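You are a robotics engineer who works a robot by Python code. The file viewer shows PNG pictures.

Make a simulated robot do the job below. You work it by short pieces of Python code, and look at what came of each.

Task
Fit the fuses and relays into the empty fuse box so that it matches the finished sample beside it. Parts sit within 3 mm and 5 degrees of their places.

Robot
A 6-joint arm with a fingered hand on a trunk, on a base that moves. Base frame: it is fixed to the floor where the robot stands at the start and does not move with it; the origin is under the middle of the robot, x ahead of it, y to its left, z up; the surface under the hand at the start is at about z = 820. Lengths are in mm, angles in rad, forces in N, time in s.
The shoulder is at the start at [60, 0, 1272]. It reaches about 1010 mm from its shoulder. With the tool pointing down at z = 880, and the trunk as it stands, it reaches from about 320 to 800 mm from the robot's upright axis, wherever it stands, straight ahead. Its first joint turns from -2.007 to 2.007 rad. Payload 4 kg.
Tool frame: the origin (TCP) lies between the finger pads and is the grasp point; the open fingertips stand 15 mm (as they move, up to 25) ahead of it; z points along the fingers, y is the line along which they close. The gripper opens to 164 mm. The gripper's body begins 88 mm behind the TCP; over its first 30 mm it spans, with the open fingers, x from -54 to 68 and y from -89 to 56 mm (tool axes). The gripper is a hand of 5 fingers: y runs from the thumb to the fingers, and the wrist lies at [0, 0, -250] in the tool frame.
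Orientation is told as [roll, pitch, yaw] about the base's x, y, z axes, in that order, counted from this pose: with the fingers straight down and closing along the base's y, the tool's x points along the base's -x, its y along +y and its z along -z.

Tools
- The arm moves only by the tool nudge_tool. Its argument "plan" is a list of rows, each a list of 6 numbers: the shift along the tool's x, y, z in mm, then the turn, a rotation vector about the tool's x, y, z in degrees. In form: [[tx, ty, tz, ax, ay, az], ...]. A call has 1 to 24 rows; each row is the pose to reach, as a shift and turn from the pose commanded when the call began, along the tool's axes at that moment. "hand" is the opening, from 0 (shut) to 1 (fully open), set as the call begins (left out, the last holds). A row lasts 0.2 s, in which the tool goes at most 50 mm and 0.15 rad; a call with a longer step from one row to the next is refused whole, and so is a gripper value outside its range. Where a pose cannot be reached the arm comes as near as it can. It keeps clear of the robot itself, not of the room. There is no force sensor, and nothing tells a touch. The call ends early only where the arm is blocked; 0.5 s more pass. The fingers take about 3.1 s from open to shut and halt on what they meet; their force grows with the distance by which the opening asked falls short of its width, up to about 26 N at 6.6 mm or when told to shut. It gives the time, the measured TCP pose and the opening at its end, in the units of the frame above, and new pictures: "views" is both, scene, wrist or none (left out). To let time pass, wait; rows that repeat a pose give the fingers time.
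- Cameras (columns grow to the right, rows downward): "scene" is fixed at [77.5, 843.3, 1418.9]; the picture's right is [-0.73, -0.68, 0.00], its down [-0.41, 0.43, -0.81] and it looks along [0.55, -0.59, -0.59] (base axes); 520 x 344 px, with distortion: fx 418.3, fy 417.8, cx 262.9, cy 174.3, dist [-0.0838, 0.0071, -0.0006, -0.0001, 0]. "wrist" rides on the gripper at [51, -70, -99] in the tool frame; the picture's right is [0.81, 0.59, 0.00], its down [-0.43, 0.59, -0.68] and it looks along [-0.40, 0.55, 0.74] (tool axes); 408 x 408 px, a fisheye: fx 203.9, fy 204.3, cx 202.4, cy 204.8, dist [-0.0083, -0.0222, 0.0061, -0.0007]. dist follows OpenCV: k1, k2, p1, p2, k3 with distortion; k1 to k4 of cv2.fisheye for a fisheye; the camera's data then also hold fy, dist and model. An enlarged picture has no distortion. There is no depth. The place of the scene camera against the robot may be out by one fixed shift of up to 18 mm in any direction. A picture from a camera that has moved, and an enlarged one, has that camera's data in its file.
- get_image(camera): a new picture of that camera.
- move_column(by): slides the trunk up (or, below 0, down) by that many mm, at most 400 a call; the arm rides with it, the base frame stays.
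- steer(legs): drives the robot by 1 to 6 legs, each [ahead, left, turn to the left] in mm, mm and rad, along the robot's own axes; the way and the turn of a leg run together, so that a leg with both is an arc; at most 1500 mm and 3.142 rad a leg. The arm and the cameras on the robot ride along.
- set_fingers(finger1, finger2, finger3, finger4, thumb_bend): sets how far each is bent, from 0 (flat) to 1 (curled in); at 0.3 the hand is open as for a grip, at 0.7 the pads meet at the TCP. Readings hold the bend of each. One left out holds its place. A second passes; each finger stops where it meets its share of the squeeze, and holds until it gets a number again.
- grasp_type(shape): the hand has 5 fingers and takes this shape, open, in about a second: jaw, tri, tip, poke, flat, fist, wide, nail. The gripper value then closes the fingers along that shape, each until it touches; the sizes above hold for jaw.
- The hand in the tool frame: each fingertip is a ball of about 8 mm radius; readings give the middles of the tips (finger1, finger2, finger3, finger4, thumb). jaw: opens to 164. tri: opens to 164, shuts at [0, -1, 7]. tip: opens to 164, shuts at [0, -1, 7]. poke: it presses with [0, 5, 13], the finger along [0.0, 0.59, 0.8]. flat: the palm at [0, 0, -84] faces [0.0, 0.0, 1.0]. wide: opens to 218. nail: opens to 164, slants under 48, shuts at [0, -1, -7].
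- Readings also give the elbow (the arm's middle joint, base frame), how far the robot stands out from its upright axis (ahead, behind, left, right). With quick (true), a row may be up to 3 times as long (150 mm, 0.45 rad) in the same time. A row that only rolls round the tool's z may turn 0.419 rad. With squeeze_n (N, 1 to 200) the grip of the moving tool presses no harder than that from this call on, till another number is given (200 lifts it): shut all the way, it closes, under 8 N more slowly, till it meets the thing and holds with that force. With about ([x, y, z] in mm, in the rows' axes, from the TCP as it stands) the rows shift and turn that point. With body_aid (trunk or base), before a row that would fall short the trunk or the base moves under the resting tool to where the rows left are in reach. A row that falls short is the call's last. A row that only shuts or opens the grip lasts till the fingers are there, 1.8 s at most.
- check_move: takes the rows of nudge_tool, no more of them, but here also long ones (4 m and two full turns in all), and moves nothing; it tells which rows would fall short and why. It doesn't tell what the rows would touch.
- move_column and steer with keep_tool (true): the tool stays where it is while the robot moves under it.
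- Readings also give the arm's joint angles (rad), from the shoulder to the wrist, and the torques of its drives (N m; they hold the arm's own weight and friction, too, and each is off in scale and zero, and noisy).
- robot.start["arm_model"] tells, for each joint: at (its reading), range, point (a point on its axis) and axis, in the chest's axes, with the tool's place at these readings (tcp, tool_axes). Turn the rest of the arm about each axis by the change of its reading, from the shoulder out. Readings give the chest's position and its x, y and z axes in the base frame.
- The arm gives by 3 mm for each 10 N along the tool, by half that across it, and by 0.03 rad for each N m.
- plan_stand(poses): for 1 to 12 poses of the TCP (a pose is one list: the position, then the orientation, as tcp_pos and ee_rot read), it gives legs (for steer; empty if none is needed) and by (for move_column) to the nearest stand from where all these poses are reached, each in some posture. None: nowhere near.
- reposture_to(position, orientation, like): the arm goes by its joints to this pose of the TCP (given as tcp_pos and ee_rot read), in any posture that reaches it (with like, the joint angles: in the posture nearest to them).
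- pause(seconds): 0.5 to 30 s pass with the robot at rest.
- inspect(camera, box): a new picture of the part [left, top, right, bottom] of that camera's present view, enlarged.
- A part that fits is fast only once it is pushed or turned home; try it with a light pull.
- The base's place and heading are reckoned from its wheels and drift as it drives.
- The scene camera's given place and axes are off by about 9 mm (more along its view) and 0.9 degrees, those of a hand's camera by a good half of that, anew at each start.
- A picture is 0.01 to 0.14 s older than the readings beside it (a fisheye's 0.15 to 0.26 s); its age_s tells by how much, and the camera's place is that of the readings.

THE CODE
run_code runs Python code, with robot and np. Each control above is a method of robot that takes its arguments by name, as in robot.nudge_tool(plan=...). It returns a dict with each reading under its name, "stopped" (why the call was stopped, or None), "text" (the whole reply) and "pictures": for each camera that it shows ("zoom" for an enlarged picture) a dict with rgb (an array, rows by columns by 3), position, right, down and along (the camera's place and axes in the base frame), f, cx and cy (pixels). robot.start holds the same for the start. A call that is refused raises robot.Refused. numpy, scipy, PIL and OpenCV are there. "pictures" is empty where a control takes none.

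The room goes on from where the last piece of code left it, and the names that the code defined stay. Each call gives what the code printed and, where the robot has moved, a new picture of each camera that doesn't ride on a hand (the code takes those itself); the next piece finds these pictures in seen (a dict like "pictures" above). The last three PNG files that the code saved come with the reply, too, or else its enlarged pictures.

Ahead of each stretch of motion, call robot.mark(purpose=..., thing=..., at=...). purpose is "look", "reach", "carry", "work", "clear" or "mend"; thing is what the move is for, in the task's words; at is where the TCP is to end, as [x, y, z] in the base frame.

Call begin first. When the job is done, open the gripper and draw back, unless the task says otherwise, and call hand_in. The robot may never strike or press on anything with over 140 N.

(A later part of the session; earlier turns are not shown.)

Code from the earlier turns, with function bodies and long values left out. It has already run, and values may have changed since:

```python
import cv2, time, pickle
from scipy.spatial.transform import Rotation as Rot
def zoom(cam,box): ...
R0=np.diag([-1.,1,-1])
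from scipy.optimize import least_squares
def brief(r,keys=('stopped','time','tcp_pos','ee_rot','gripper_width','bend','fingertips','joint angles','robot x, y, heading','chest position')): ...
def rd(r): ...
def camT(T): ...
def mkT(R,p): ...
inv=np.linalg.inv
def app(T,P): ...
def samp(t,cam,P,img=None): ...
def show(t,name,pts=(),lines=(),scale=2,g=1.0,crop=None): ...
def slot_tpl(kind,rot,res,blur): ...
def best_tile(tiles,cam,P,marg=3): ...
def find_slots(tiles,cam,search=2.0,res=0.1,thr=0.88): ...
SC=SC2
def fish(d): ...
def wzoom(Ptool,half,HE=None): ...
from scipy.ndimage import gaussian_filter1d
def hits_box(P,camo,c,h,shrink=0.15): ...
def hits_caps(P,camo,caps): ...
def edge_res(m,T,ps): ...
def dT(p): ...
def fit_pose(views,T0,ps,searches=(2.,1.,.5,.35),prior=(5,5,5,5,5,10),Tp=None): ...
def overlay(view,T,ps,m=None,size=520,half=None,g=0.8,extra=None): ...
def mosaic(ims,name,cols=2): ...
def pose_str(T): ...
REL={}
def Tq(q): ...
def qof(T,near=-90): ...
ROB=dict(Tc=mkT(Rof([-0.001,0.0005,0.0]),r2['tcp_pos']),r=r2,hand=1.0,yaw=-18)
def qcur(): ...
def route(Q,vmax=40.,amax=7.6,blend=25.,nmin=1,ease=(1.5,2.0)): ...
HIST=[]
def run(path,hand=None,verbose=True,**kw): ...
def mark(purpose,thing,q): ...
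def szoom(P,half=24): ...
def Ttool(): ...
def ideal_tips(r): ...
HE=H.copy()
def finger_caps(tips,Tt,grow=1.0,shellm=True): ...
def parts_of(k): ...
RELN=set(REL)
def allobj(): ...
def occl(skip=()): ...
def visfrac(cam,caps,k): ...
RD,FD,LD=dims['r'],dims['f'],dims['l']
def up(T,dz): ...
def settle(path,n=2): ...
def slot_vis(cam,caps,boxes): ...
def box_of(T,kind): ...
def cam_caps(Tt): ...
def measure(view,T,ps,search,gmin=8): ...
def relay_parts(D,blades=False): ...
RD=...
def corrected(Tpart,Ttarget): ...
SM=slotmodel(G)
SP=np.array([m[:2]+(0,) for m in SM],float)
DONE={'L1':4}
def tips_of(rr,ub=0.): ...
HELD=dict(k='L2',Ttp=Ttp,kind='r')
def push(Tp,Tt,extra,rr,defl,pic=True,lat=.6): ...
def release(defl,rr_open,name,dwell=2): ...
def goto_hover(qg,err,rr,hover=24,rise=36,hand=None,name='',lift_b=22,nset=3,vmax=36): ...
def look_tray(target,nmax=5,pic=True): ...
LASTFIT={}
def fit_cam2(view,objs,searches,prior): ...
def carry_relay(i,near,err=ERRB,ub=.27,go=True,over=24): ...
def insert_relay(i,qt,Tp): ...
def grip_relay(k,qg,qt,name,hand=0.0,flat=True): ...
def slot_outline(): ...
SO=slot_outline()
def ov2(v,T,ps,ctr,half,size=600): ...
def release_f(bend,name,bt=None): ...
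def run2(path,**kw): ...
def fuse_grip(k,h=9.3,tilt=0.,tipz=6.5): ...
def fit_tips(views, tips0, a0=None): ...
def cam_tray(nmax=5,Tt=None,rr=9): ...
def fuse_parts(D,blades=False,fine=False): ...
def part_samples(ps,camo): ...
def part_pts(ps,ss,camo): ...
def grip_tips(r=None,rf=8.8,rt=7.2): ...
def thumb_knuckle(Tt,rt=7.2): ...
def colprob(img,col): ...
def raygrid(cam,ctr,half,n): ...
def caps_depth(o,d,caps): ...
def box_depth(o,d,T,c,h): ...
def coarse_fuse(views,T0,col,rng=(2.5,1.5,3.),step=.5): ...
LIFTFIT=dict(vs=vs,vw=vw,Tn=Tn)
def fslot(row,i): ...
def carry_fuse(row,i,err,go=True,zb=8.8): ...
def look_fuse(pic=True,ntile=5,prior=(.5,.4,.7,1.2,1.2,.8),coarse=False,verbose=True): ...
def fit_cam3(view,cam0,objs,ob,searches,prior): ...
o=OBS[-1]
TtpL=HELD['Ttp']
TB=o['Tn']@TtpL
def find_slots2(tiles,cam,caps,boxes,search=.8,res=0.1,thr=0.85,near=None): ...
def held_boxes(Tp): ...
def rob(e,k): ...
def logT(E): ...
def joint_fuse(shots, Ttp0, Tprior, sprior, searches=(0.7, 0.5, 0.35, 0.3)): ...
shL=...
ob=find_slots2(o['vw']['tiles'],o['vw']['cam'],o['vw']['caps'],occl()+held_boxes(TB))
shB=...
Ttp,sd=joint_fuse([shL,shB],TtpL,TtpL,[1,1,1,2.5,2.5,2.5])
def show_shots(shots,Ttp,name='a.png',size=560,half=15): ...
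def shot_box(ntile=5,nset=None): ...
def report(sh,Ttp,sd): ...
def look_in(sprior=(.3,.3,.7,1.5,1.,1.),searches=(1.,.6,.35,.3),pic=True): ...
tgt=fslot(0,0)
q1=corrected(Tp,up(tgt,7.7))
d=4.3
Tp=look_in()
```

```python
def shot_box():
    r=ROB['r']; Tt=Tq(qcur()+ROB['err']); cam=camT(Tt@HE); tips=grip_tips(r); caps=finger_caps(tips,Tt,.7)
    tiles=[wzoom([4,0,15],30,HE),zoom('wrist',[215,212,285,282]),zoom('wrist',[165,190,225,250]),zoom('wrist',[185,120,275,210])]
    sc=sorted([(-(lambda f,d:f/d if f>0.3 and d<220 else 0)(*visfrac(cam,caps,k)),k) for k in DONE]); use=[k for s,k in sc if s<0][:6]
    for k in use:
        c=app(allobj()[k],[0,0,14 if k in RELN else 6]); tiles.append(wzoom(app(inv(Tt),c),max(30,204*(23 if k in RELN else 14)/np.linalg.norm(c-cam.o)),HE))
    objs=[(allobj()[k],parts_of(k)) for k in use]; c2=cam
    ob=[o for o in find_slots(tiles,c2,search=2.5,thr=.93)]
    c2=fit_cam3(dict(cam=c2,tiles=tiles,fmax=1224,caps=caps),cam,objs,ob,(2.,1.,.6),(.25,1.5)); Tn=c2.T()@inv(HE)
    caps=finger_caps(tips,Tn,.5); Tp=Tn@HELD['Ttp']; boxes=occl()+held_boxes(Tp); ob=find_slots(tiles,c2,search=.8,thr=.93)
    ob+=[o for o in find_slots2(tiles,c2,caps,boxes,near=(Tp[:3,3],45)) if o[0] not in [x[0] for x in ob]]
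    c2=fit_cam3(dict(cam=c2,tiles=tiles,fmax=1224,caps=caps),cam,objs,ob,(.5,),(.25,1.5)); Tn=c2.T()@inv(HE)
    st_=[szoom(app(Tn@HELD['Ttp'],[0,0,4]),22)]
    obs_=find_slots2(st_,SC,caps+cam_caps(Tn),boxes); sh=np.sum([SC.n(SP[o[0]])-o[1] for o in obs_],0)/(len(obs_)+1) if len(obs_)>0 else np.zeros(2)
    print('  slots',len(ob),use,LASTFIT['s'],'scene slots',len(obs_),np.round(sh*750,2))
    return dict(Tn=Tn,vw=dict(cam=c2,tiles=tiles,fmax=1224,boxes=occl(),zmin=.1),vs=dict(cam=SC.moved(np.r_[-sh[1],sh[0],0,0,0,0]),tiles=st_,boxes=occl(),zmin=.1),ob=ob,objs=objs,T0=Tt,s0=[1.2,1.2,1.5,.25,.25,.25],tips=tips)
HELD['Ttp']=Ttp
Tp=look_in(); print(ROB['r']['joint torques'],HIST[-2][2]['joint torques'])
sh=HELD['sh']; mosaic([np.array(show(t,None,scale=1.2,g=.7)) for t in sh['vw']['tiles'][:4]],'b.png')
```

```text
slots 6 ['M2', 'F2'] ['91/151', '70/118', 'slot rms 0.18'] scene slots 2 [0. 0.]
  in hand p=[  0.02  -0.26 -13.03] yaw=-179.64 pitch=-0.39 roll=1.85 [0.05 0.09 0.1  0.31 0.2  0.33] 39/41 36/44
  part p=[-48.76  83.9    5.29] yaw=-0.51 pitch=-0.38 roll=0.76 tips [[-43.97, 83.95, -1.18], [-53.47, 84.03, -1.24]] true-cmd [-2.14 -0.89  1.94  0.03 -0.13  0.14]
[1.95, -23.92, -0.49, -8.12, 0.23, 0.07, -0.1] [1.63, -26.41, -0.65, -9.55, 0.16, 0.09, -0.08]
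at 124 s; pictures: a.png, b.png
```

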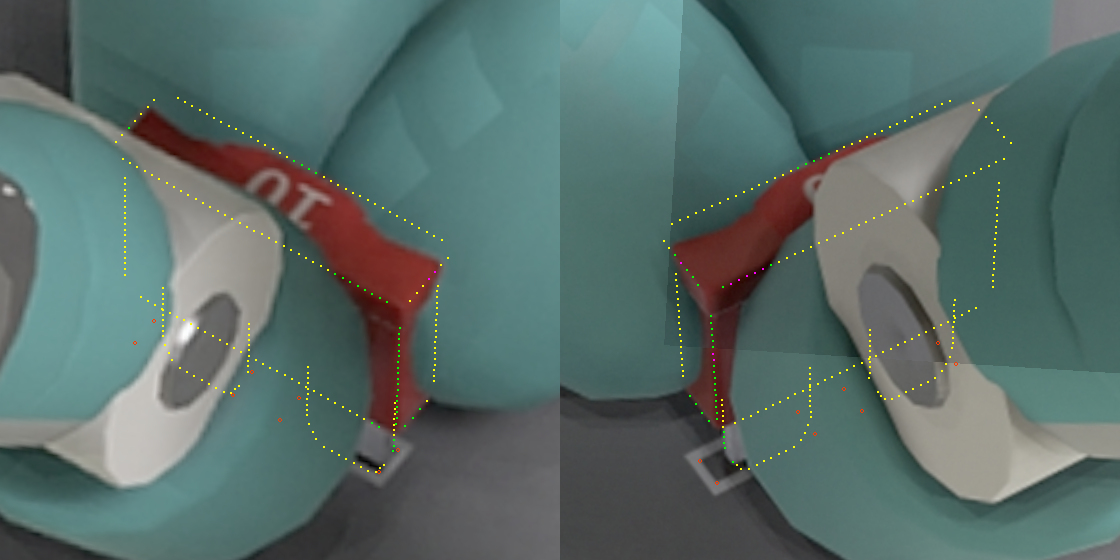

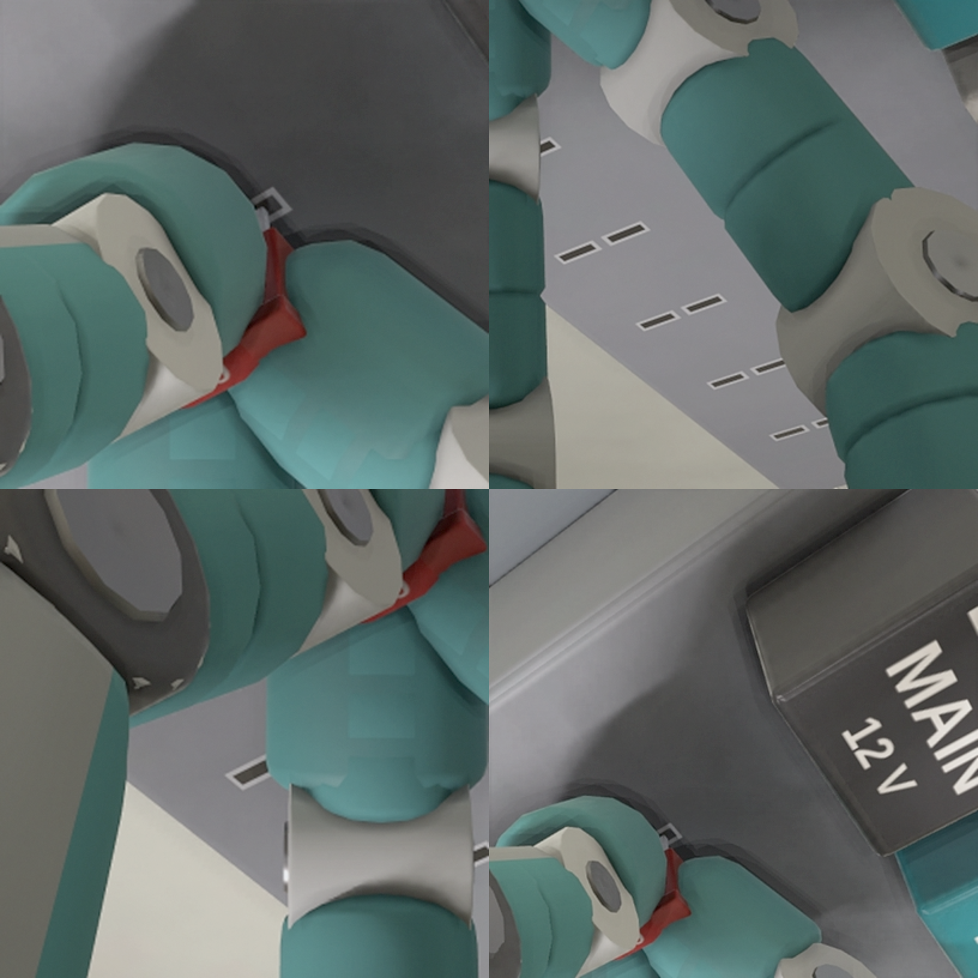

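```python
q0=qcur(); mark('work',HELD['name'],q0-[0,0,3,0,0,0])
r=run(settle([q0+[.7,.05,.6,.3,0,0],q0+[.7,.05,-.4,.3,0,0],q0+[.7,.05,-1.8,.3,0,0]],3)); print(r['joint torques'])
Tp=look_in()
```

```text
t=125.0 rows=6 cmd [-4.590e+01  8.483e+01  1.459e+01 -1.806e+02 -9.700e-01 -1.200e-01] read-cmd [-2.05 -0.81  1.83 -0.31 -0.07  0.25] w 101.5
[2.68, -22.94, -0.65, -7.4, 0.09, -0.03, -0.17]
  slots 6 ['M2', 'F2'] ['85/151', '88/118', 'slot rms 0.16'] scene slots 2 [0.01 0.07]
  in hand p=[  0.34   0.04 -13.31] yaw=179.99 pitch=0.41 roll=2.55 [0.05 0.1  0.11 0.33 0.24 0.36] 30/43 29/35
  part p=[-48.64  83.49   4.23] yaw=-0.87 pitch=0.36 roll=1.49 tips [[-43.92, 83.59, -2.29], [-53.42, 83.74, -2.23]] true-cmd [-2.4  -1.06  2.96 -0.25 -0.1   0.09]
at 125 s; pictures: scene, a.png
```

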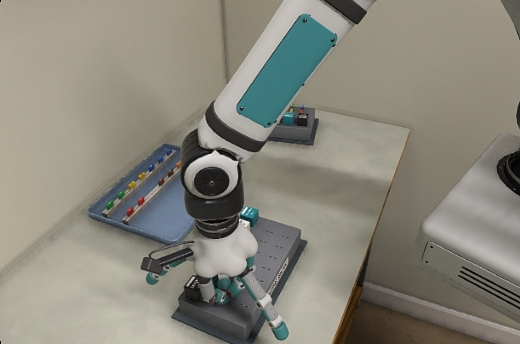

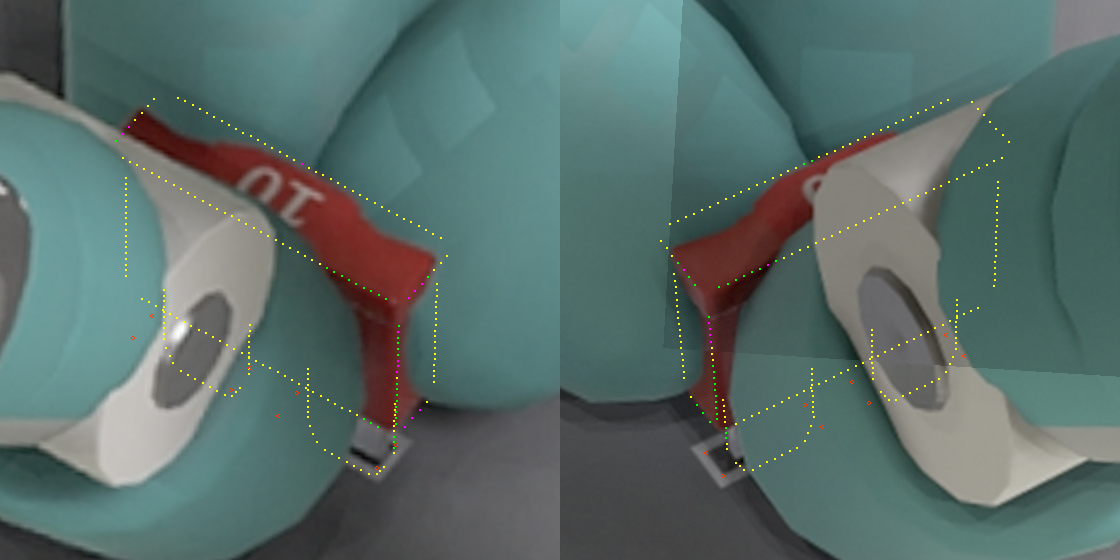

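```python
q0=qcur(); mark('mend',HELD['name'],q0+[0,0,3,0,0,0])
r=run(settle([q0+[0,0,2.5,0,0,0],q0+[0,0,4.8,0,0,0],q0+[0,0,5.9,0,0,0]],3)); print(r['joint torques'])
ROB['err'][2]=qof(Ttool(),ROB['yaw'])[2]-qcur()[2]; HELD['Ttp']=Ttp
Tp=look_in()
```

```text
t=126.3 rows=6 cmd [-4.590e+01  8.483e+01  2.049e+01 -1.806e+02 -9.700e-01 -1.200e-01] read-cmd [-1.67 -0.93 -0.47 -0.31 -0.19  0.25] w 101.5
[1.88, -25.61, -0.51, -8.93, 0.21, 0.05, -0.11]
  slots 6 ['M2', 'F2', 'L2'] ['80/149', '97/119', '52/68', 'slot rms 0.24'] scene slots 3 [0.02 0.02]
  in hand p=[  0.    -0.36 -13.03] yaw=179.92 pitch=-0.44 roll=1.73 [0.04 0.09 0.09 0.27 0.2  0.33] 44/48 36/46
  part p=[-47.8   83.91   8.41] yaw=-0.96 pitch=-0.45 roll=0.61 tips [[-43.0, 83.9, 1.95], [-52.5, 84.06, 1.87]] true-cmd [-1.9  -1.03  0.96 -0.28 -0.15  0.13]
at 126 s; pictures: scene, a.png
```

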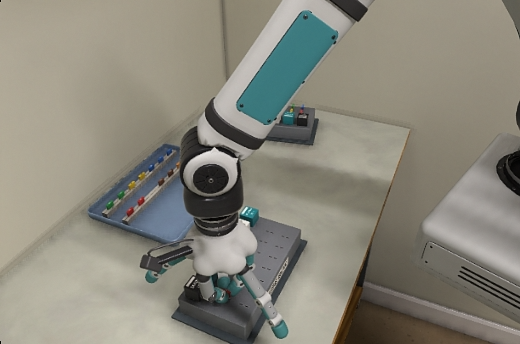

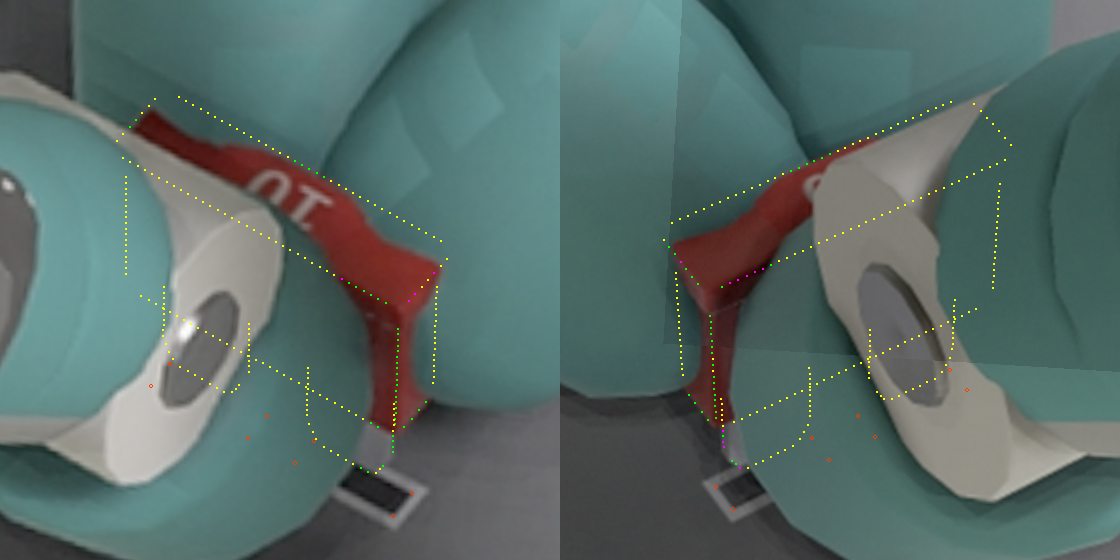

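```python
q0=qcur()+[0,.05,0,.7,0,0]; ROB['e0']=ROB['err'][2]; mark('carry',HELD['name'],q0-[0,0,8,0,0,0])
r=run(settle([q0-[0,0,d,0,0,0] for d in(1.2,3,5)],3)); print(r['joint torques'])
Tp=look_in()
```

```text
t=127.6 rows=6 cmd [-4.590e+01  8.488e+01  1.549e+01 -1.799e+02 -9.700e-01 -1.200e-01] read-cmd [-1.48 -0.73  2.03 -0.04 -0.25  0.06] w 101.5
[1.94, -23.37, -0.65, -7.05, 0.2, 0.25, -0.13]
  slots 7 ['M2', 'F2'] ['106/149', '58/117', 'slot rms 0.52'] scene slots 2 [0.01 0.01]
  in hand p=[ -0.02  -0.39 -13.02] yaw=179.02 pitch=-0.76 roll=3.64 [0.05 0.09 0.11 0.38 0.24 0.35] 29/36 26/33
  part p=[-47.61  84.09   4.98] yaw=-0.86 pitch=-0.95 roll=2.50 tips [[-42.75, 84.3, -1.43], [-52.25, 84.45, -1.59]] true-cmd [-1.76 -0.92  2.52  0.01 -0.18 -0.05]
at 128 s; pictures: scene, a.png
```

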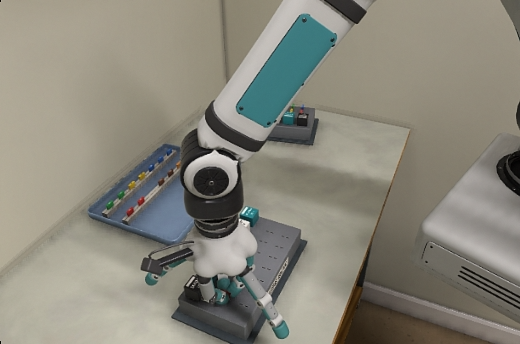

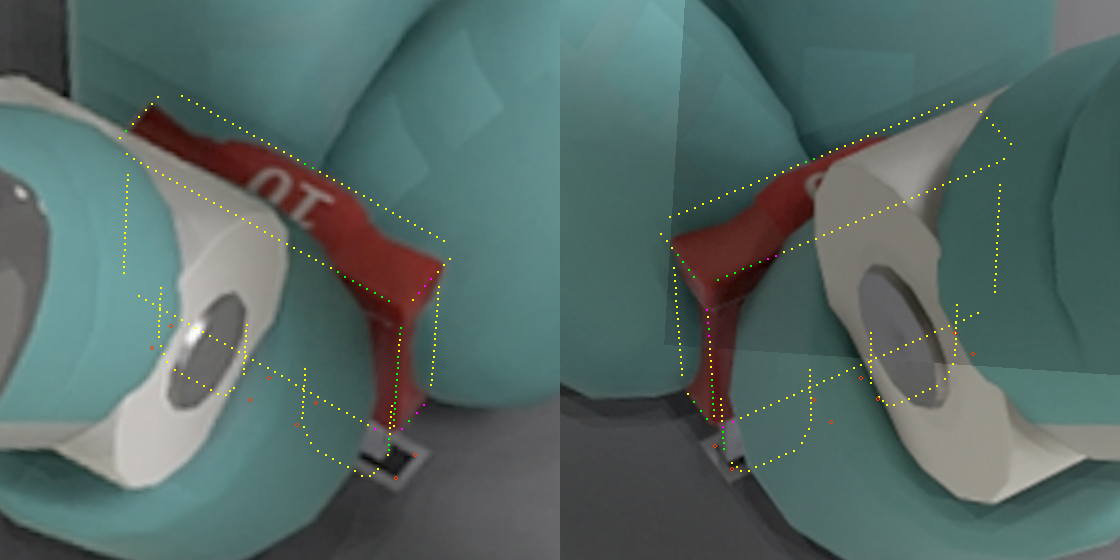

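```python
q0=qcur(); mark('work',HELD['name'],q0-[0,0,1,0,0,0])
r=run(settle([q0-[.1,.1,d,0,0,0] for d in(1.5,3.2)],3)); print(r['joint torques'],r['fingertips'])
ROB['err'][2]=.5*(qof(Ttool(),ROB['yaw'])[2]-qcur()[2])+.5*4
Tp=look_in(sprior=(.5,.5,1.5,3,2,1.5),searches=(1.5,1.,.6,.35,.3))
sh=HELD['sh']; print(fit_tips([(sh['vw']['tiles'][0],camT(HE)),(sh['vs']['tiles'][0],camT(inv(sh['Tn'])@SC.T()))],grip_tips()))
show(sh['vs']['tiles'][0],'b.png',g=.7)
```

```text
t=128.7 rows=5 cmd [-4.600e+01  8.478e+01  1.229e+01 -1.799e+02 -9.700e-01 -1.200e-01] read-cmd [-1.8   0.03  1.83 -0.04 -0.25  0.06] w 101.5
[1.48, -21.36, -0.91, -6.68, 0.28, -0.06, -0.17] [[111.6, -35.8, -11.1], [4.5, 6.8, 6.3], [-6.1, 7.0, 6.5], [-111.5, -36.8, -10.5], [0.7, -5.9, 5.9]]
  slots 7 ['M2', 'F2'] ['100/148', '61/117', 'slot rms 0.51'] scene slots 2 [-0.01  0.01]
  in hand p=[  0.74   0.27 -14.22] yaw=177.10 pitch=1.58 roll=5.13 [0.06 0.12 0.11 0.41 0.33 0.41] 35/39 16/20
  part p=[-48.59  83.61   1.81] yaw=-2.80 pitch=1.36 roll=3.97 tips [[-43.98, 83.83, -4.79], [-53.46, 84.3, -4.56]] true-cmd [-1.89 -0.62  3.74  0.03 -0.21 -0.04]
[[9.5, 7.0, 50.3, [21, 8]], [9.1, 7.1, 52.5, [1, 20]], [6.8, 6.5, 35.8, [26, 32]]]
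at 129 s; pictures: scene, a.png, b.png
```

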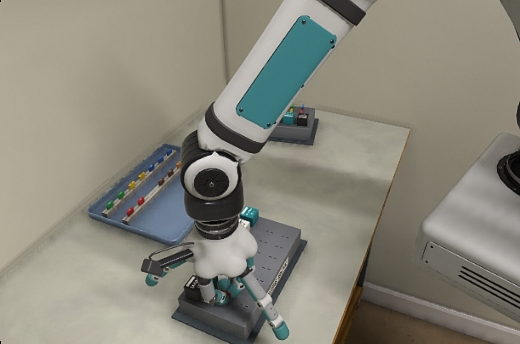

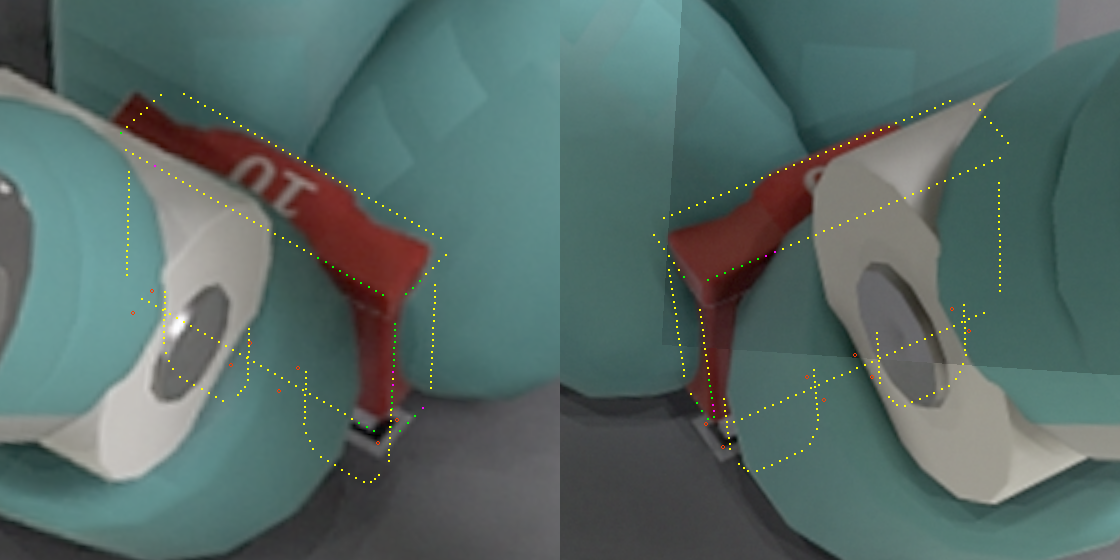

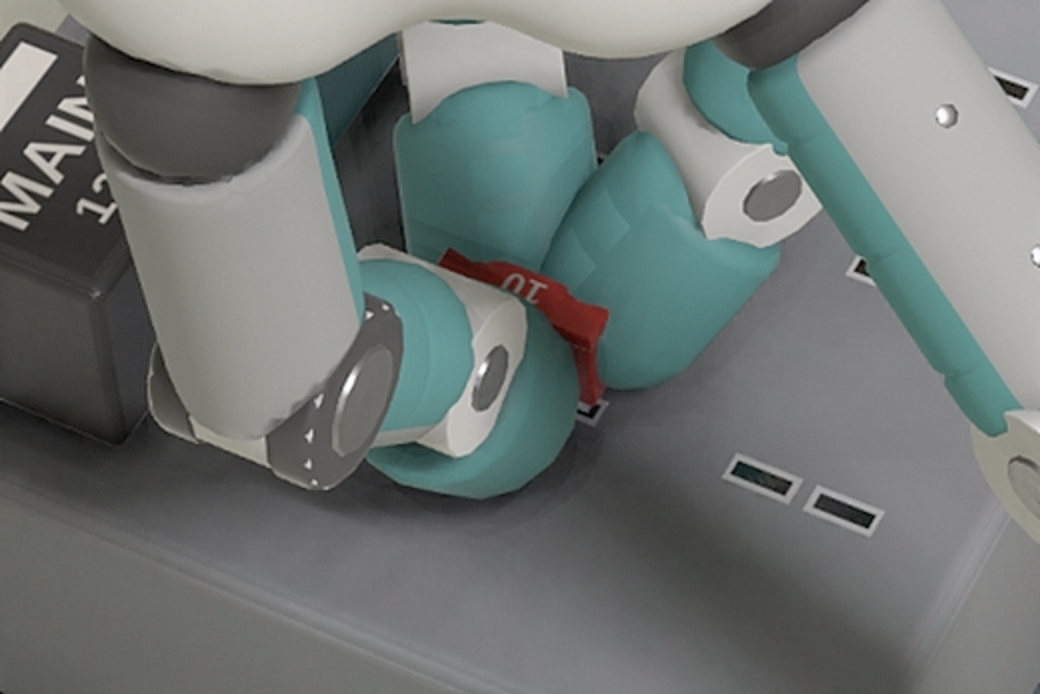

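```python
def refit(sh,T0,sprior=(.4,.4,.8,2.5,1.5,1.),rng=(1.,1.,2.),col=None,pic=True):
    caps=finger_caps(sh['tips'],sh['Tn'],.35)+thumb_knuckle(sh['Tn']); sh['vw'].update(cam=camT(sh['Tn']@HE),caps=caps); sh['vs']['caps']=caps
    Tc=inv(sh['Tn'])@coarse_fuse([sh['vs'],sh['vw']],sh['Tn']@T0,col or HELD['k'][:-1],rng=rng); print('  coarse',np.round(logT(inv(T0)@Tc)[:3],2))
    Ttp,sd=joint_fuse([sh],Tc,T0,sprior,(.6,.45,.3,.3)); Tp=report(sh,Ttp,sd); HELD['Ttp']=Ttp
    if pic: show_shots([sh],Ttp)
    return Tp
Tp=refit(sh,Ttp@dT(np.array([0,0,0,2.,0,0])))
```

```text
coarse [-0.  -1.7 -1.7]
  in hand p=[ -0.12   0.92 -14.2 ] yaw=179.16 pitch=-1.27 roll=2.26 [0.09 0.1  0.12 0.3  0.38 0.4 ] 24/27 16/19
  part p=[-47.76  82.91   1.8 ] yaw=-0.68 pitch=-1.43 roll=1.08 tips [[-42.85, 82.97, -4.58], [-52.34, 83.08, -4.82]] true-cmd [-1.91 -0.66  3.69  0.03 -0.21 -0.02]
at 129 s; pictures: a.png
```

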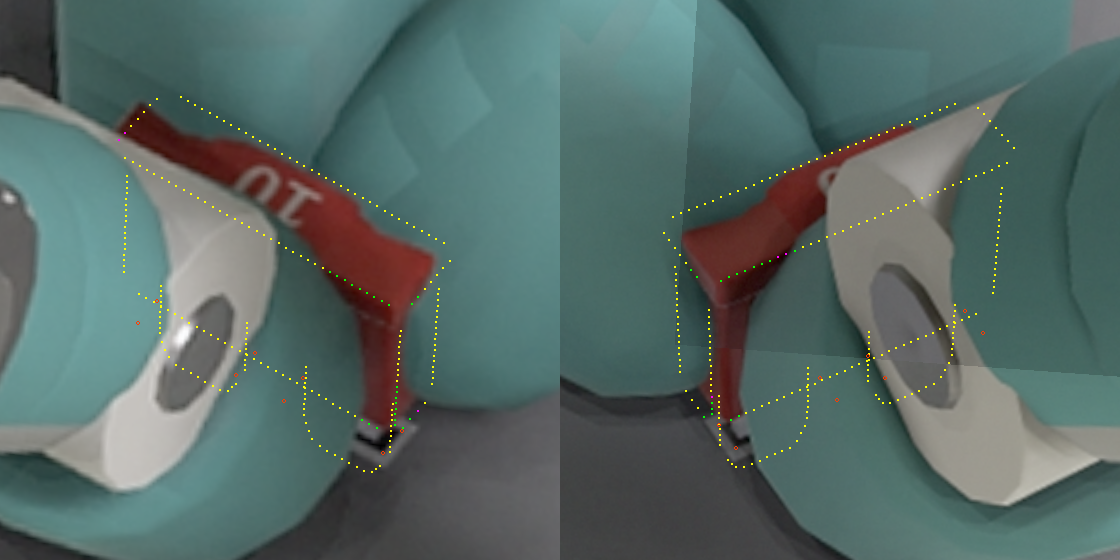

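```python
def sil_flags(ps,ss):
    out=[]
    for p,s in zip(ps,ss):
        if not s: continue
        out+=[2]*len(s) if ('poly' in p or p.get('flat')) else [int(x[6]) for x in s]
    return np.array(out)
def measure(view,T,ps,search,gmin=8):
    cam=view['cam']; camo=app(inv(T),cam.o); ss=part_samples(ps,camo); P,t,W,I=part_pts(ps,ss,camo)
    ok=np.ones(len(P),bool); col=ps[0].get('col'); sf=sil_flags(ps,ss)
    for i,p in enumerate(ps):
        if p.get('solid'): ok&=~(hits_box(P,camo,p['c'],p['h'],0.02+p['r']*.35)&(I!=i))
    Pw=app(T,P); tw=t@T[:3,:3].T
    if view.get('caps'): ok&=~hits_caps(Pw,cam.o,view['caps'])
    for Tb,c,h in view.get('boxes',()): ok&=~hits_box(app(inv(Tb),Pw),app(inv(Tb),cam.o),c,h,-0.3)
    if view.get('zmin') is not None: ok&=(Pw[:,2]>view['zmin'])|((sf!=2)&(Pw[:,2]>-1))
    n0=cam.n(Pw); tn=cam.n(Pw+0.1*tw)-n0; fs=np.linalg.norm(tn,axis=1); tn/=fs[:,None]; nn=np.c_[-tn[:,1],tn[:,0]]
    dist=(Pw-cam.o)@cam.R[:,2]; meas=np.full(len(P),np.nan); gs=np.zeros(len(P)); mm=np.ones(len(P)); pol=np.zeros(len(P))
    ok&=(fs*dist/0.1>0.3)&(dist>5); tried=ok.copy()
    for j in np.where(ok)[0]:
        tl=best_tile(view['tiles'],cam,Pw[j],marg=8)
        if tl is None: tried[j]=False; continue
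        mmpp=dist[j]/tl['f']; mm[j]=dist[j]/min(tl['f'],view.get('fmax',2510))
        K=int(np.ceil(search/mmpp/0.5))+8; s=np.arange(-K,K+1)*0.5; kt=max(1,int((0.25 if col else 0.45)/mmpp)); a=np.arange(-kt,kt+1)
        c=n0[j]*tl['f']+[tl['cx'],tl['cy']]; xy=(c+s[:,None,None]*nn[j]+a[None,:,None]*tn[j]).astype(np.float32)
        if tl.get('gk')!=1.0: tl['f32']=tl['rgb'].astype(np.float32); tl['gk']=1.0
        pr=cv2.remap(tl['f32'],xy[...,0],xy[...,1],cv2.INTER_CUBIC,borderMode=cv2.BORDER_REPLICATE).mean(1)
        sig=max(1.8,1.8*mm[j]/mmpp); gv=gaussian_filter1d(pr,sig,axis=0,order=1)
        g=np.linalg.norm(gv,axis=1)*sig*2.5
        pk=[i for i in range(7,len(g)-7) if g[i]>=g[i-1] and g[i]>g[i+1] and g[i]>(gmin if not(col and sf[j]==0) else 4)]
        if col and pk and sf[j]!=2:
            cp=colprob(np.maximum(pr,0),col); dl=min(7,max(3,int(round(2*sig))))
            pk=[i for i in pk if ((max(cp[i-dl],cp[i+dl])>.55 and min(cp[i-dl],cp[i+dl])<.45) if sf[j]==1 else min(cp[i-dl],cp[i+dl])>.5)]
        if not pk: continue
        i=max(pk,key=lambda i:g[i]**0.7*np.exp(-0.5*(s[i]*mmpp/(0.7*search))**2))
        di=.5*(g[i-1]-g[i+1])/(g[i-1]-2*g[i]+g[i+1]); meas[j]=(s[i]+di*.5)/tl['f']; gs[j]=g[i]; pol[j]=gv[i].sum()/np.linalg.norm(gv[i])/1.732
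    ok&=np.isfinite(meas)
    if col: W=W*np.where(sf==0,.6,1)
    return dict(ss=ss,ok=ok,tried=tried,nm=n0+nn*meas[:,None],nn=nn,dist=dist,sg=np.hypot(0.04,0.25*mm)*np.sqrt(1+(15/np.maximum(gs,1))**2)/W,cam=cam,I=I,pol=pol,mm=mm,gs=gs)
_fp_old=fuse_parts
def fuse_parts(D,blades=False):
    ps=_fp_old(D,blades)
    if blades and HELD.get('kind')=='f': ps[0]['col']=HELD['k'][:-1]
    return ps
def multi(sh,T0,sprior,inits,searches=(.7,.45,.3,.3),pic=True):
    res=[]
    for p in inits:
        s2=dict(sh,vw=dict(sh['vw']),vs=dict(sh['vs']),Tn=sh['Tn'].copy()); Ttp,sd=joint_fuse([s2],T0@dT(np.array(p,float)),T0,sprior,searches); ps=fuse_parts(FD,True); Tp=s2['Tn']@Ttp
        sc=sum(np.exp(-.5*(edge_res(m,Tp,ps)/1.3)**2).sum()-.25*m['tried'].sum() for m in(s2['ms'],s2['mw']))-.5*np.sum((logT(inv(T0)@Ttp)/np.array(sprior))**2); res.append((sc,Ttp,sd,s2))
    res.sort(key=lambda x:-x[0]); print('  tries',[(round(x[0],1),np.round((x[3]['Tn']@x[1])[:3,3],2).tolist()) for x in res])
    sc,Ttp,sd,s2=res[0]; Tp=report(s2,Ttp,sd); HELD['Ttp']=Ttp; HELD['sh']=s2
    if pic: show_shots([s2],Ttp)
    return Tp
Tp=multi(sh,Ttp,(.4,.3,.8,2.5,1.5,1.),[(0,0,0,0,0,0),(0,.3,0,3,0,0),(0,0,.7,0,0,0),(0,.4,.7,3,0,0)])
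```

```text
tries [(np.float64(32.9), [-47.81, 84.38, 3.54]), (np.float64(32.3), [-47.82, 84.4, 3.55]), (np.float64(32.0), [-47.82, 84.39, 3.55]), (np.float64(24.7), [-47.99, 84.25, 3.5])]
  in hand p=[ -0.05  -0.48 -12.51] yaw=-179.47 pitch=-1.99 roll=2.78 [0.06 0.11 0.12 0.54 0.56 0.51] 31/32 35/36
  part p=[-47.81  84.38   3.54] yaw=0.70 pitch=-2.15 roll=1.61 tips [[-42.82, 84.63, -2.78], [-52.31, 84.51, -3.13]] true-cmd [-1.89 -0.62  3.77  0.03 -0.2  -0.04]
at 129 s; pictures: a.png
```

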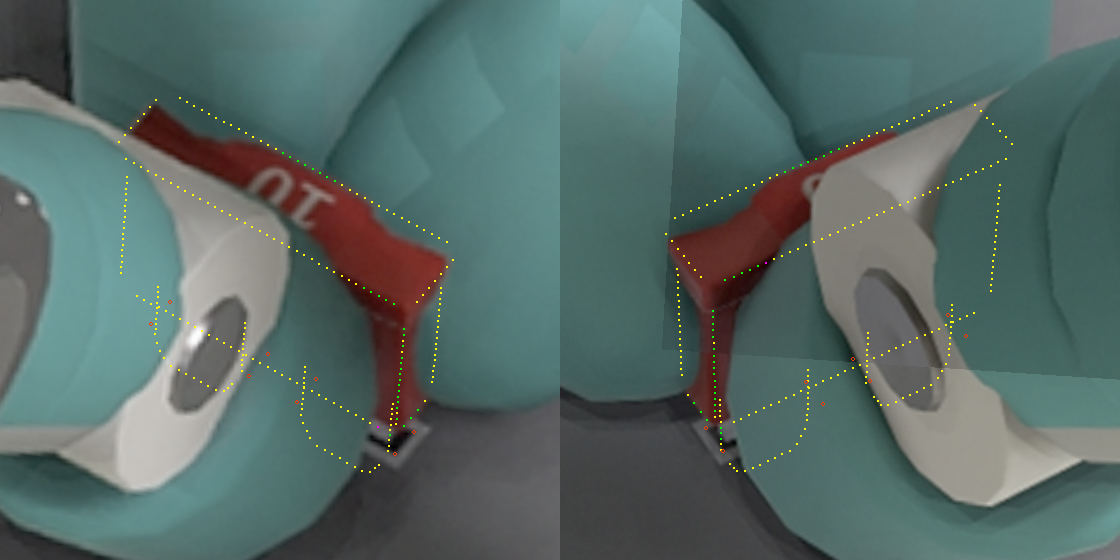

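```python
def look_in(sprior=(.4,.3,.8,2.5,1.5,1.),inits=((0,0,0,0,0,0),(0,.3,.7,2,0,0)),pic=True):
    return multi(shot_box(),HELD['Ttp'],sprior,inits,pic=pic)
q0=qcur()
r=run(settle([q0-[.1,.35,d,0,0,0] for d in(1.5,3,4.2)],3)); print(r['joint torques'],r['fingertips'])
ROB['err'][2]=.5*(qof(Ttool(),ROB['yaw'])[2]-qcur()[2])+.5*5.5
Tp=look_in()
```

```text
t=130.0 rows=6 cmd [-4.610e+01  8.443e+01  8.090e+00 -1.799e+02 -9.700e-01 -1.200e-01] read-cmd [-2.39 -0.76  6.03 -0.04 -0.13  0.06] w 101.5
[2.24, -18.13, -0.58, -4.79, 0.13, -0.01, -0.15] [[111.6, -35.8, -11.1], [4.5, 6.8, 6.3], [-6.1, 7.0, 6.5], [-111.5, -36.8, -10.5], [0.7, -5.9, 5.9]]
  slots 7 ['M2', 'F2'] ['102/151', '53/117', 'slot rms 0.52'] scene slots 2 [0.   0.03]
  tries [(np.float64(33.0), [-47.81, 84.34, 2.28]), (np.float64(31.2), [-47.8, 84.33, 2.27])]
  in hand p=[ -0.06  -0.7  -12.58] yaw=-179.50 pitch=-2.34 roll=3.76 [0.07 0.15 0.11 0.71 0.69 0.52] 30/31 31/31
  part p=[-47.81  84.34   2.28] yaw=0.68 pitch=-2.52 roll=2.67 tips [[-42.78, 84.7, -4.0], [-52.27, 84.59, -4.42]] true-cmd [-1.81 -0.55  6.78  0.03 -0.13 -0.07]
at 130 s; pictures: scene, a.png
```

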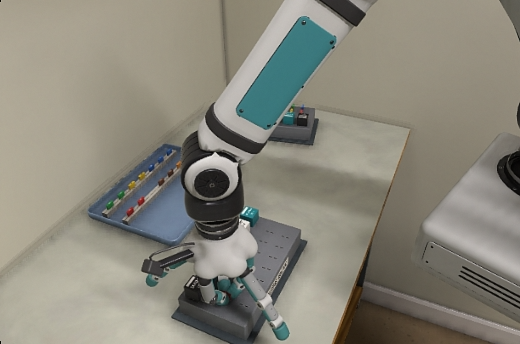

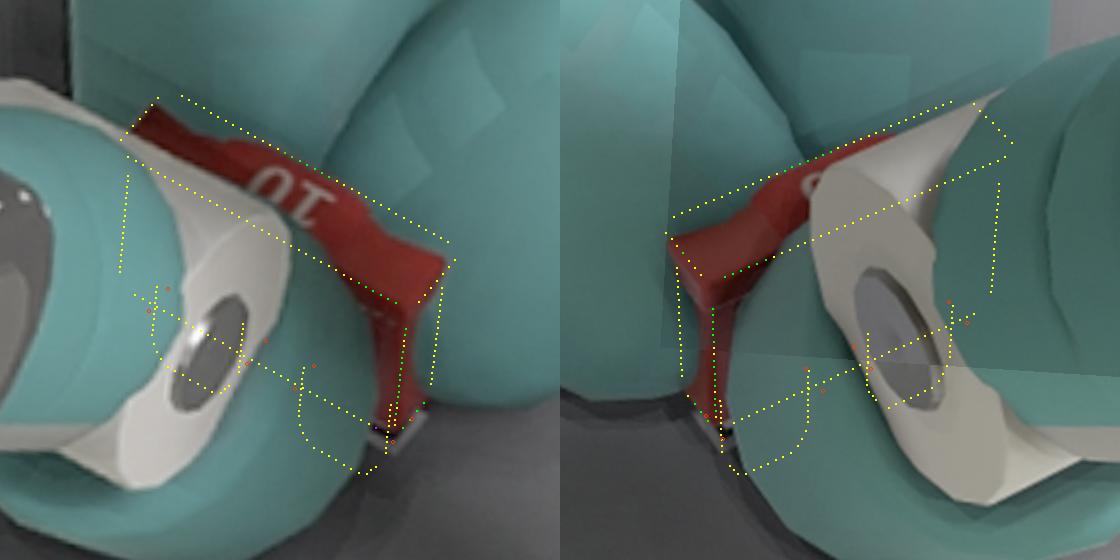

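```python
q0=qcur(); mark('clear',HELD['name'],q0+[0,0,20,0,0,0])
r=run(settle([q0+[0,0,d,0,0,0] for d in(3,5.6)],3)); print(r['joint torques'],r['fingertips'])
ROB['err'][2]=.5*(qof(Ttool(),ROB['yaw'])[2]-qcur()[2])+.5*1.5
Tp=look_in()
```

```text
t=131.1 rows=5 cmd [-4.610e+01  8.443e+01  1.369e+01 -1.799e+02 -9.700e-01 -1.200e-01] read-cmd [-2.67 -0.67  0.73 -0.04 -0.25  0.18] w 101.5
[2.24, -25.19, -0.51, -6.7, 0.17, 0.56, -0.19] [[111.6, -35.8, -11.1], [4.5, 6.8, 6.3], [-6.1, 7.0, 6.5], [-111.5, -36.8, -10.5], [0.7, -5.9, 5.9]]
  slots 7 ['M2', 'F2'] ['103/152', '57/117', 'slot rms 0.49'] scene slots 2 [-0.    0.03]
  tries [(np.float64(24.4), [-47.79, 84.47, 2.2]), (np.float64(24.2), [-47.79, 84.44, 2.2])]
  in hand p=[ -0.31  -0.8  -12.94] yaw=-179.18 pitch=-3.28 roll=4.37 [0.08 0.16 0.11 0.76 0.8  0.58] 18/19 31/32
  part p=[-47.79  84.47   2.2 ] yaw=0.99 pitch=-3.38 roll=3.24 tips [[-42.67, 84.93, -4.0], [-52.15, 84.76, -4.56]] true-cmd [-2.02 -0.51  1.47  0.   -0.17  0.01]
at 131 s; pictures: scene, a.png
```

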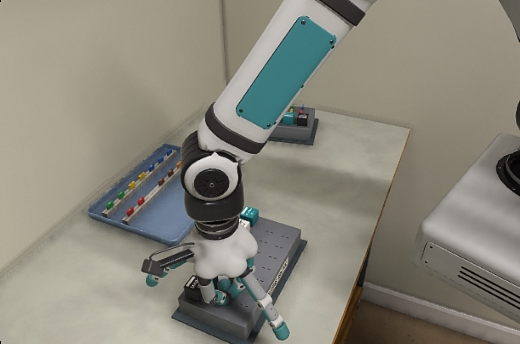

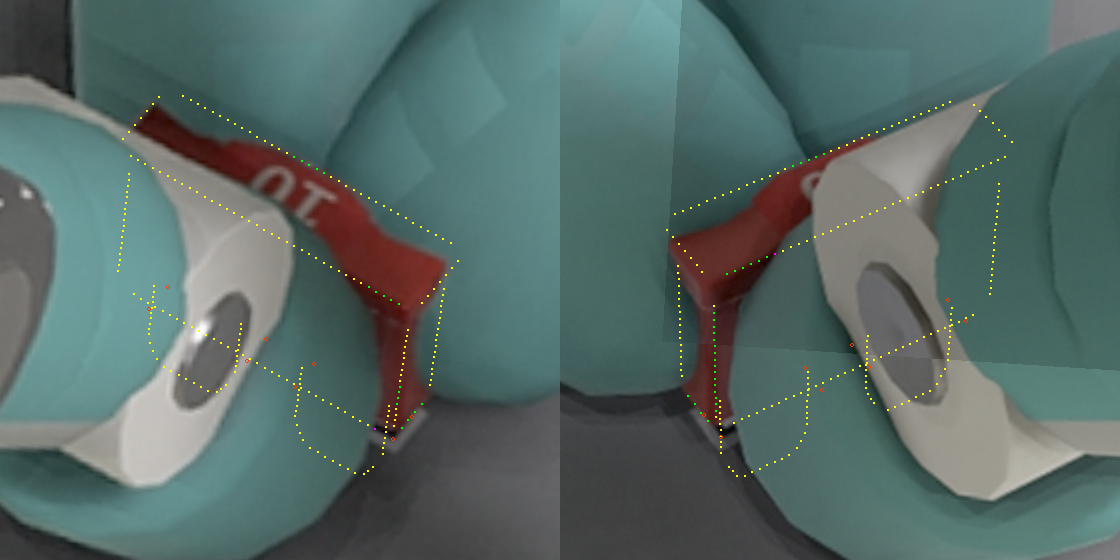

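```python
r=robot.set_fingers(finger2=0.662,finger3=0.662,thumb_bend=0.662); ROB['r']=rd(r); brief(r,('time','fingertips','bend'))
def fit_free(Tguess,col,Tn=None,pic=True,prior=(.5,.5,1.,2,2,1.5),tips=None,searches=(1.,.6,.35,.3)):
    # a fuse that stands in the box, seen by both cameras with the fingers open
    tips=ideal_tips(ROB['r']) if tips is None else tips; tips[[1,2,4],2]=7.
    sh=shot_box(tips,Tguess); Tn=sh['Tn']; caps=finger_caps(tips,Tn,.5)+thumb_knuckle(Tn,-tips[4,1]); sh['vw']['caps']=caps; sh['vs']['caps']=caps+cam_caps(Tn)
    ps=fuse_parts(FD,True); ps[0]['col']=col
    T,inf=fit_pose([sh['vs'],sh['vw']],Tguess,ps,searches=searches,prior=prior); ROB['err']=qof(Tn,ROB['yaw'])-qcur()
    print('  fuse',pose_str(T),inf['n'],inf['inl'],inf['sd'],'true-cmd',np.round(ROB['err'],2))
    if pic: mosaic([overlay(sh['vs'],T,ps,inf['ms'][0],size=560,half=15,g=.65),overlay(sh['vw'],T,ps,inf['ms'][1],size=560,half=15,g=.65)],'a.png')
    return T,sh
def shot_box(tips=None,Tpart=None):
    r=ROB['r']; Tt=Tq(qcur()+ROB['err']); cam=camT(Tt@HE); tips=grip_tips(r) if tips is None else tips; caps=finger_caps(tips,Tt,.7)
    part=(lambda Tn:Tn@HELD['Ttp']) if Tpart is None else (lambda Tn:Tpart)
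    tiles=[wzoom(app(inv(Tt)@part(Tt),[4,0,1]),30,HE),zoom('wrist',[215,212,285,282]),zoom('wrist',[165,190,225,250]),zoom('wrist',[185,120,275,210])]
    sc=sorted([(-(lambda f,d:f/d if f>0.3 and d<220 else 0)(*visfrac(cam,caps,k)),k) for k in DONE]); use=[k for s,k in sc if s<0][:6]
    for k in use:
        c=app(allobj()[k],[0,0,14 if k in RELN else 6]); tiles.append(wzoom(app(inv(Tt),c),max(30,204*(23 if k in RELN else 14)/np.linalg.norm(c-cam.o)),HE))
    objs=[(allobj()[k],parts_of(k)) for k in use]; c2=cam
    ob=[o for o in find_slots(tiles,c2,search=2.5,thr=.93)]
    c2=fit_cam3(dict(cam=c2,tiles=tiles,fmax=1224,caps=caps),cam,objs,ob,(2.,1.,.6),(.25,1.5)); Tn=c2.T()@inv(HE)
    caps=finger_caps(tips,Tn,.5); Tp=part(Tn); boxes=occl()+held_boxes(Tp); ob=find_slots(tiles,c2,search=.8,thr=.93)
    ob+=[o for o in find_slots2(tiles,c2,caps,boxes,near=(Tp[:3,3],45)) if o[0] not in [x[0] for x in ob]]
    c2=fit_cam3(dict(cam=c2,tiles=tiles,fmax=1224,caps=caps),cam,objs,ob,(.5,),(.25,1.5)); Tn=c2.T()@inv(HE)
    st_=[szoom(app(part(Tn),[0,0,4]),22)]
    obs_=find_slots2(st_,SC,caps+cam_caps(Tn),boxes); sh=np.sum([SC.n(SP[o[0]])-o[1] for o in obs_],0)/(len(obs_)+1) if len(obs_)>0 else np.zeros(2)
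    print('  slots',len(ob),use,LASTFIT['s'],'scene slots',len(obs_),np.round(sh*750,2))
    out=dict(Tn=Tn,vw=dict(cam=c2,tiles=tiles,fmax=1224,boxes=occl(),zmin=.1),vs=dict(cam=SC.moved(np.r_[-sh[1],sh[0],0,0,0,0]),tiles=st_,boxes=occl(),zmin=.1),ob=ob,objs=objs,use=use,T0=Tt,s0=[1.2,1.2,1.5,.25,.25,.25],tips=tips)
    SHOTS.append(out); return out
SHOTS=[]
Tf,sh=fit_free(up(fslot(0,0),2.2)@dT(np.array([.2,.2,0,1,0,0])),'red')
print(fit_tips([(sh['vw']['tiles'][0],camT(HE)),(sh['vs']['tiles'][0],camT(inv(sh['Tn'])@SC.T()))],sh['tips']))
```

```text
time : 132.4
fingertips : [[111.6, -35.8, -11.1], [10.6, 14.3, 6.0], [-8.5, 12.1, 6.5], [-111.5, -36.8, -10.5], [0.2, -12.1, 6.3]]
bend : [0.01, 0.66, 0.67, 0.01, 0.68]
  slots 9 ['M2', 'F2'] ['109/154', '58/117', 'slot rms 0.35'] scene slots 2 [0.02 0.06]
  fuse p=[-47.92  83.85   2.16] yaw=-0.21 pitch=-1.78 roll=-0.33 [97, 110] [97, 107] [0.04 0.03 0.04 0.19 0.25 0.21] true-cmd [-2.68 -0.86  1.82  0.01 -0.14  0.12]
[[17.3, 6.2, 49.9, [36, 42]], [15.8, 6.6, 50.2, [14, 43]], [13.3, 6.0, 36.5, [8, 32]]]
at 132 s; pictures: scene, a.png
```

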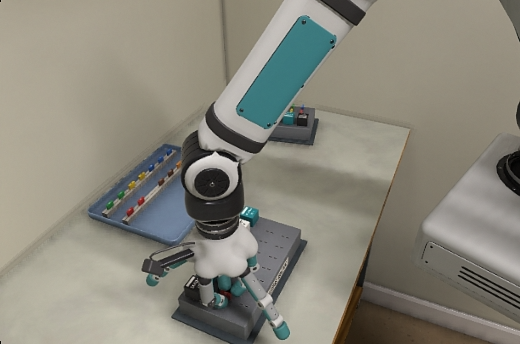

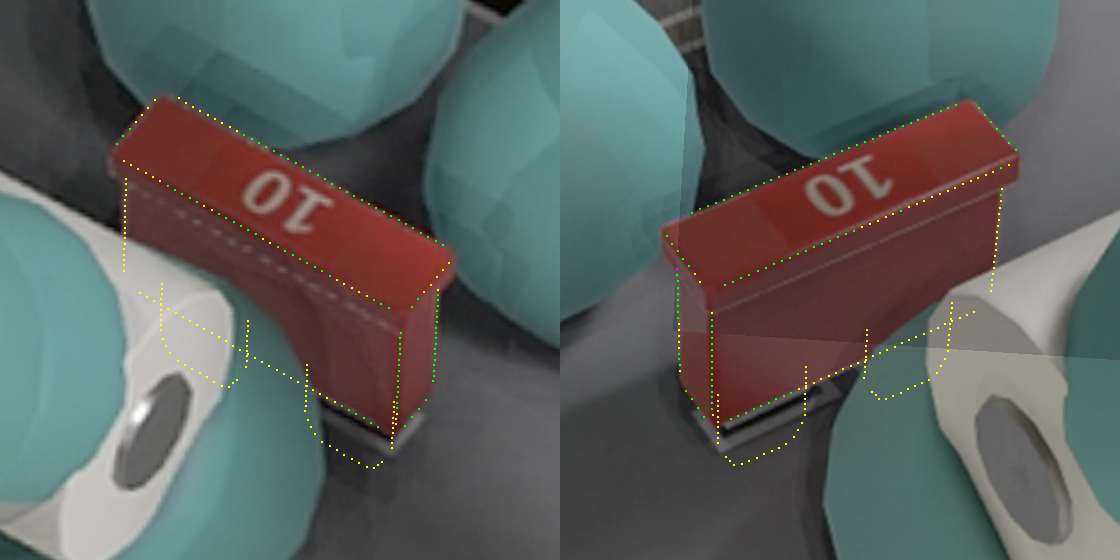

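```python
ft=fit_tips([(sh['vw']['tiles'][0],camT(HE)),(sh['vs']['tiles'][0],camT(inv(sh['Tn'])@SC.T()))],tips_of(16.5)); print(ft)
def thumb_press(Tf,rt,depth=7.,err=None):
    err=ROB['err'].copy() if err is None else err; err[2]=0.5; q0=qcur(); top=app(Tf,[0,0,12.27])
    qo=q0.copy(); Rm=Tq(q0+err)[:3,:3]; qo[:3]=top+[0,0,8]-Rm@np.array([0,-rt,7.])-err[:3]      # thumb just touches
    seat=qo[2]-(Tf[2,3]+.3); a=q0.copy(); a[1]-=2.5; a[2]=qo[2]+2.5
    p1=route([q0,a,qo+[0,0,3.2,0,0,0],qo],vmax=9,blend=[4,3],ease=(1,1))
    n=3; p2=[qo+[0,0,(seat-depth-qo[2])*(i+1)/n,0,0,0] for i in range(n)]
    mark('work',HELD['name'],np.r_[qo[:2],seat]); r=run(settle(np.vstack([p1,p2]),3)); print(r['joint torques'],r['fingertips'][4]); return r
rt=ft[2][0]; r=thumb_press(Tf,rt,depth=6.5)
ROB['err'][2]=qof(Ttool(),ROB['yaw'])[2]-qcur()[2]
Tf2,sh=fit_free(up(fslot(0,0),0.3),'red',tips=tips_of(rt),searches=(1.5,1.,.6,.35,.3))
```

```text
[[17.3, 6.3, 48.8, [36, 42]], [15.9, 6.7, 49.6, [14, 43]], [14.9, 7.3, 34.7, [26, 15]]]
t=135.1 rows=11 cmd [-4.559e+01  7.002e+01  2.025e+01 -1.799e+02 -9.700e-01 -1.200e-01] read-cmd [-1.44  1.62  6.47  0.13  0.39  0.06] w 99.6
[3.43, -16.2, -0.84, -4.22, -0.24, 0.03, -0.09] [-0.5, -16.8, 7.6]
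  slots 7 ['M2', 'F2', 'L2'] ['90/148', '68/120', '67/112', 'slot rms 1.73'] scene slots 6 [0.01 0.04]
  fuse p=[-48.48  84.84   1.13] yaw=0.17 pitch=-0.71 roll=4.54 [67, 18] [66, 14] [0.05 0.05 0.08 0.36 0.38 0.57] true-cmd [-1.65  0.8   6.25 -0.02  0.17 -0.02]
at 136 s; pictures: scene, a.png
```

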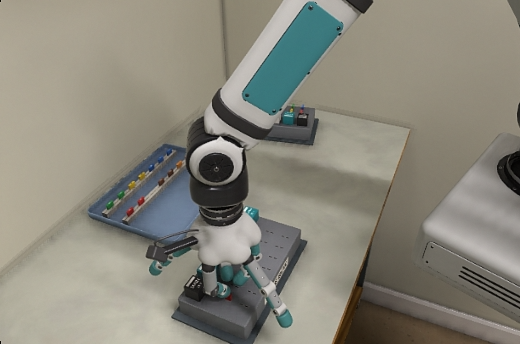

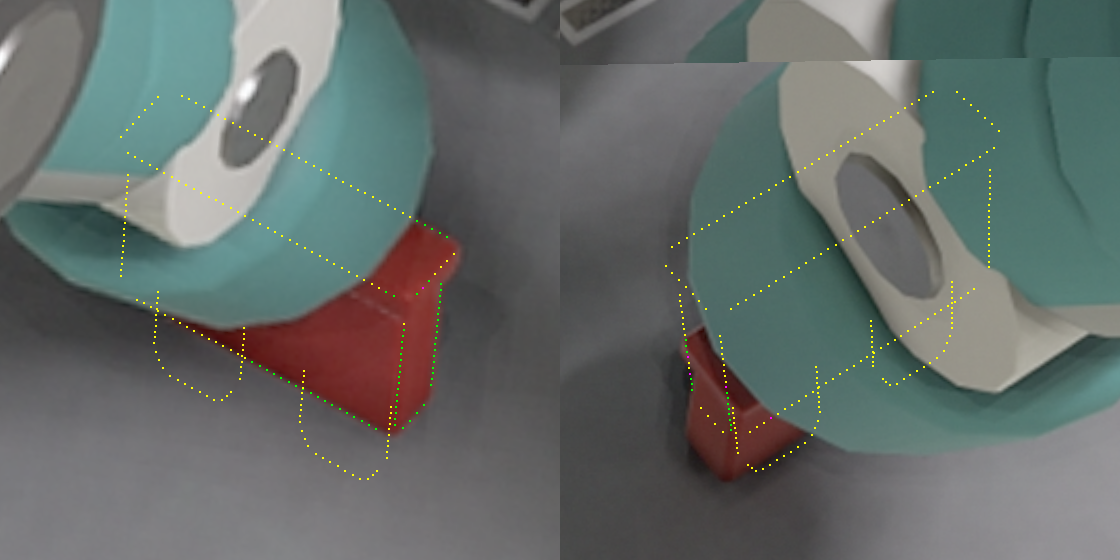

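```python
Tf2,sh=fit_free(up(fslot(0,0),-0.3),'red',tips=tips_of(17),searches=(1.,.6,.35,.3),prior=(.4,.4,.6,1.5,1.5,1))
print(fit_tips([(sh['vw']['tiles'][0],camT(HE)),(sh['vs']['tiles'][0],camT(inv(sh['Tn'])@SC.T()))],tips_of(17)),qof(sh['Tn'],-180))
show(sh['vs']['tiles'][0],'b.png',g=.7)
```

```text
slots 9 ['M2', 'F2', 'L2'] ['97/154', '101/123', '109/115', 'slot rms 0.47'] scene slots 5 [0.03 0.07]
  fuse p=[-47.78  83.66  -0.87] yaw=0.89 pitch=0.25 roll=4.10 [60, 54] [58, 52] [0.03 0.04 0.05 0.34 0.23 0.25] true-cmd [-1.67  0.69  6.18 -0.03  0.38 -0.04]
[[16.4, 7.1, 48.9, [9, 24]], [15.2, 6.0, 52.1, [0, 27]], [13.9, 5.8, 37.4, [30, 32]]] [-4.72600615e+01  7.07121357e+01  2.64298270e+01 -1.79931280e+02
 -5.86518252e-01 -1.62631086e-01]
at 136 s; pictures: a.png, b.png
```

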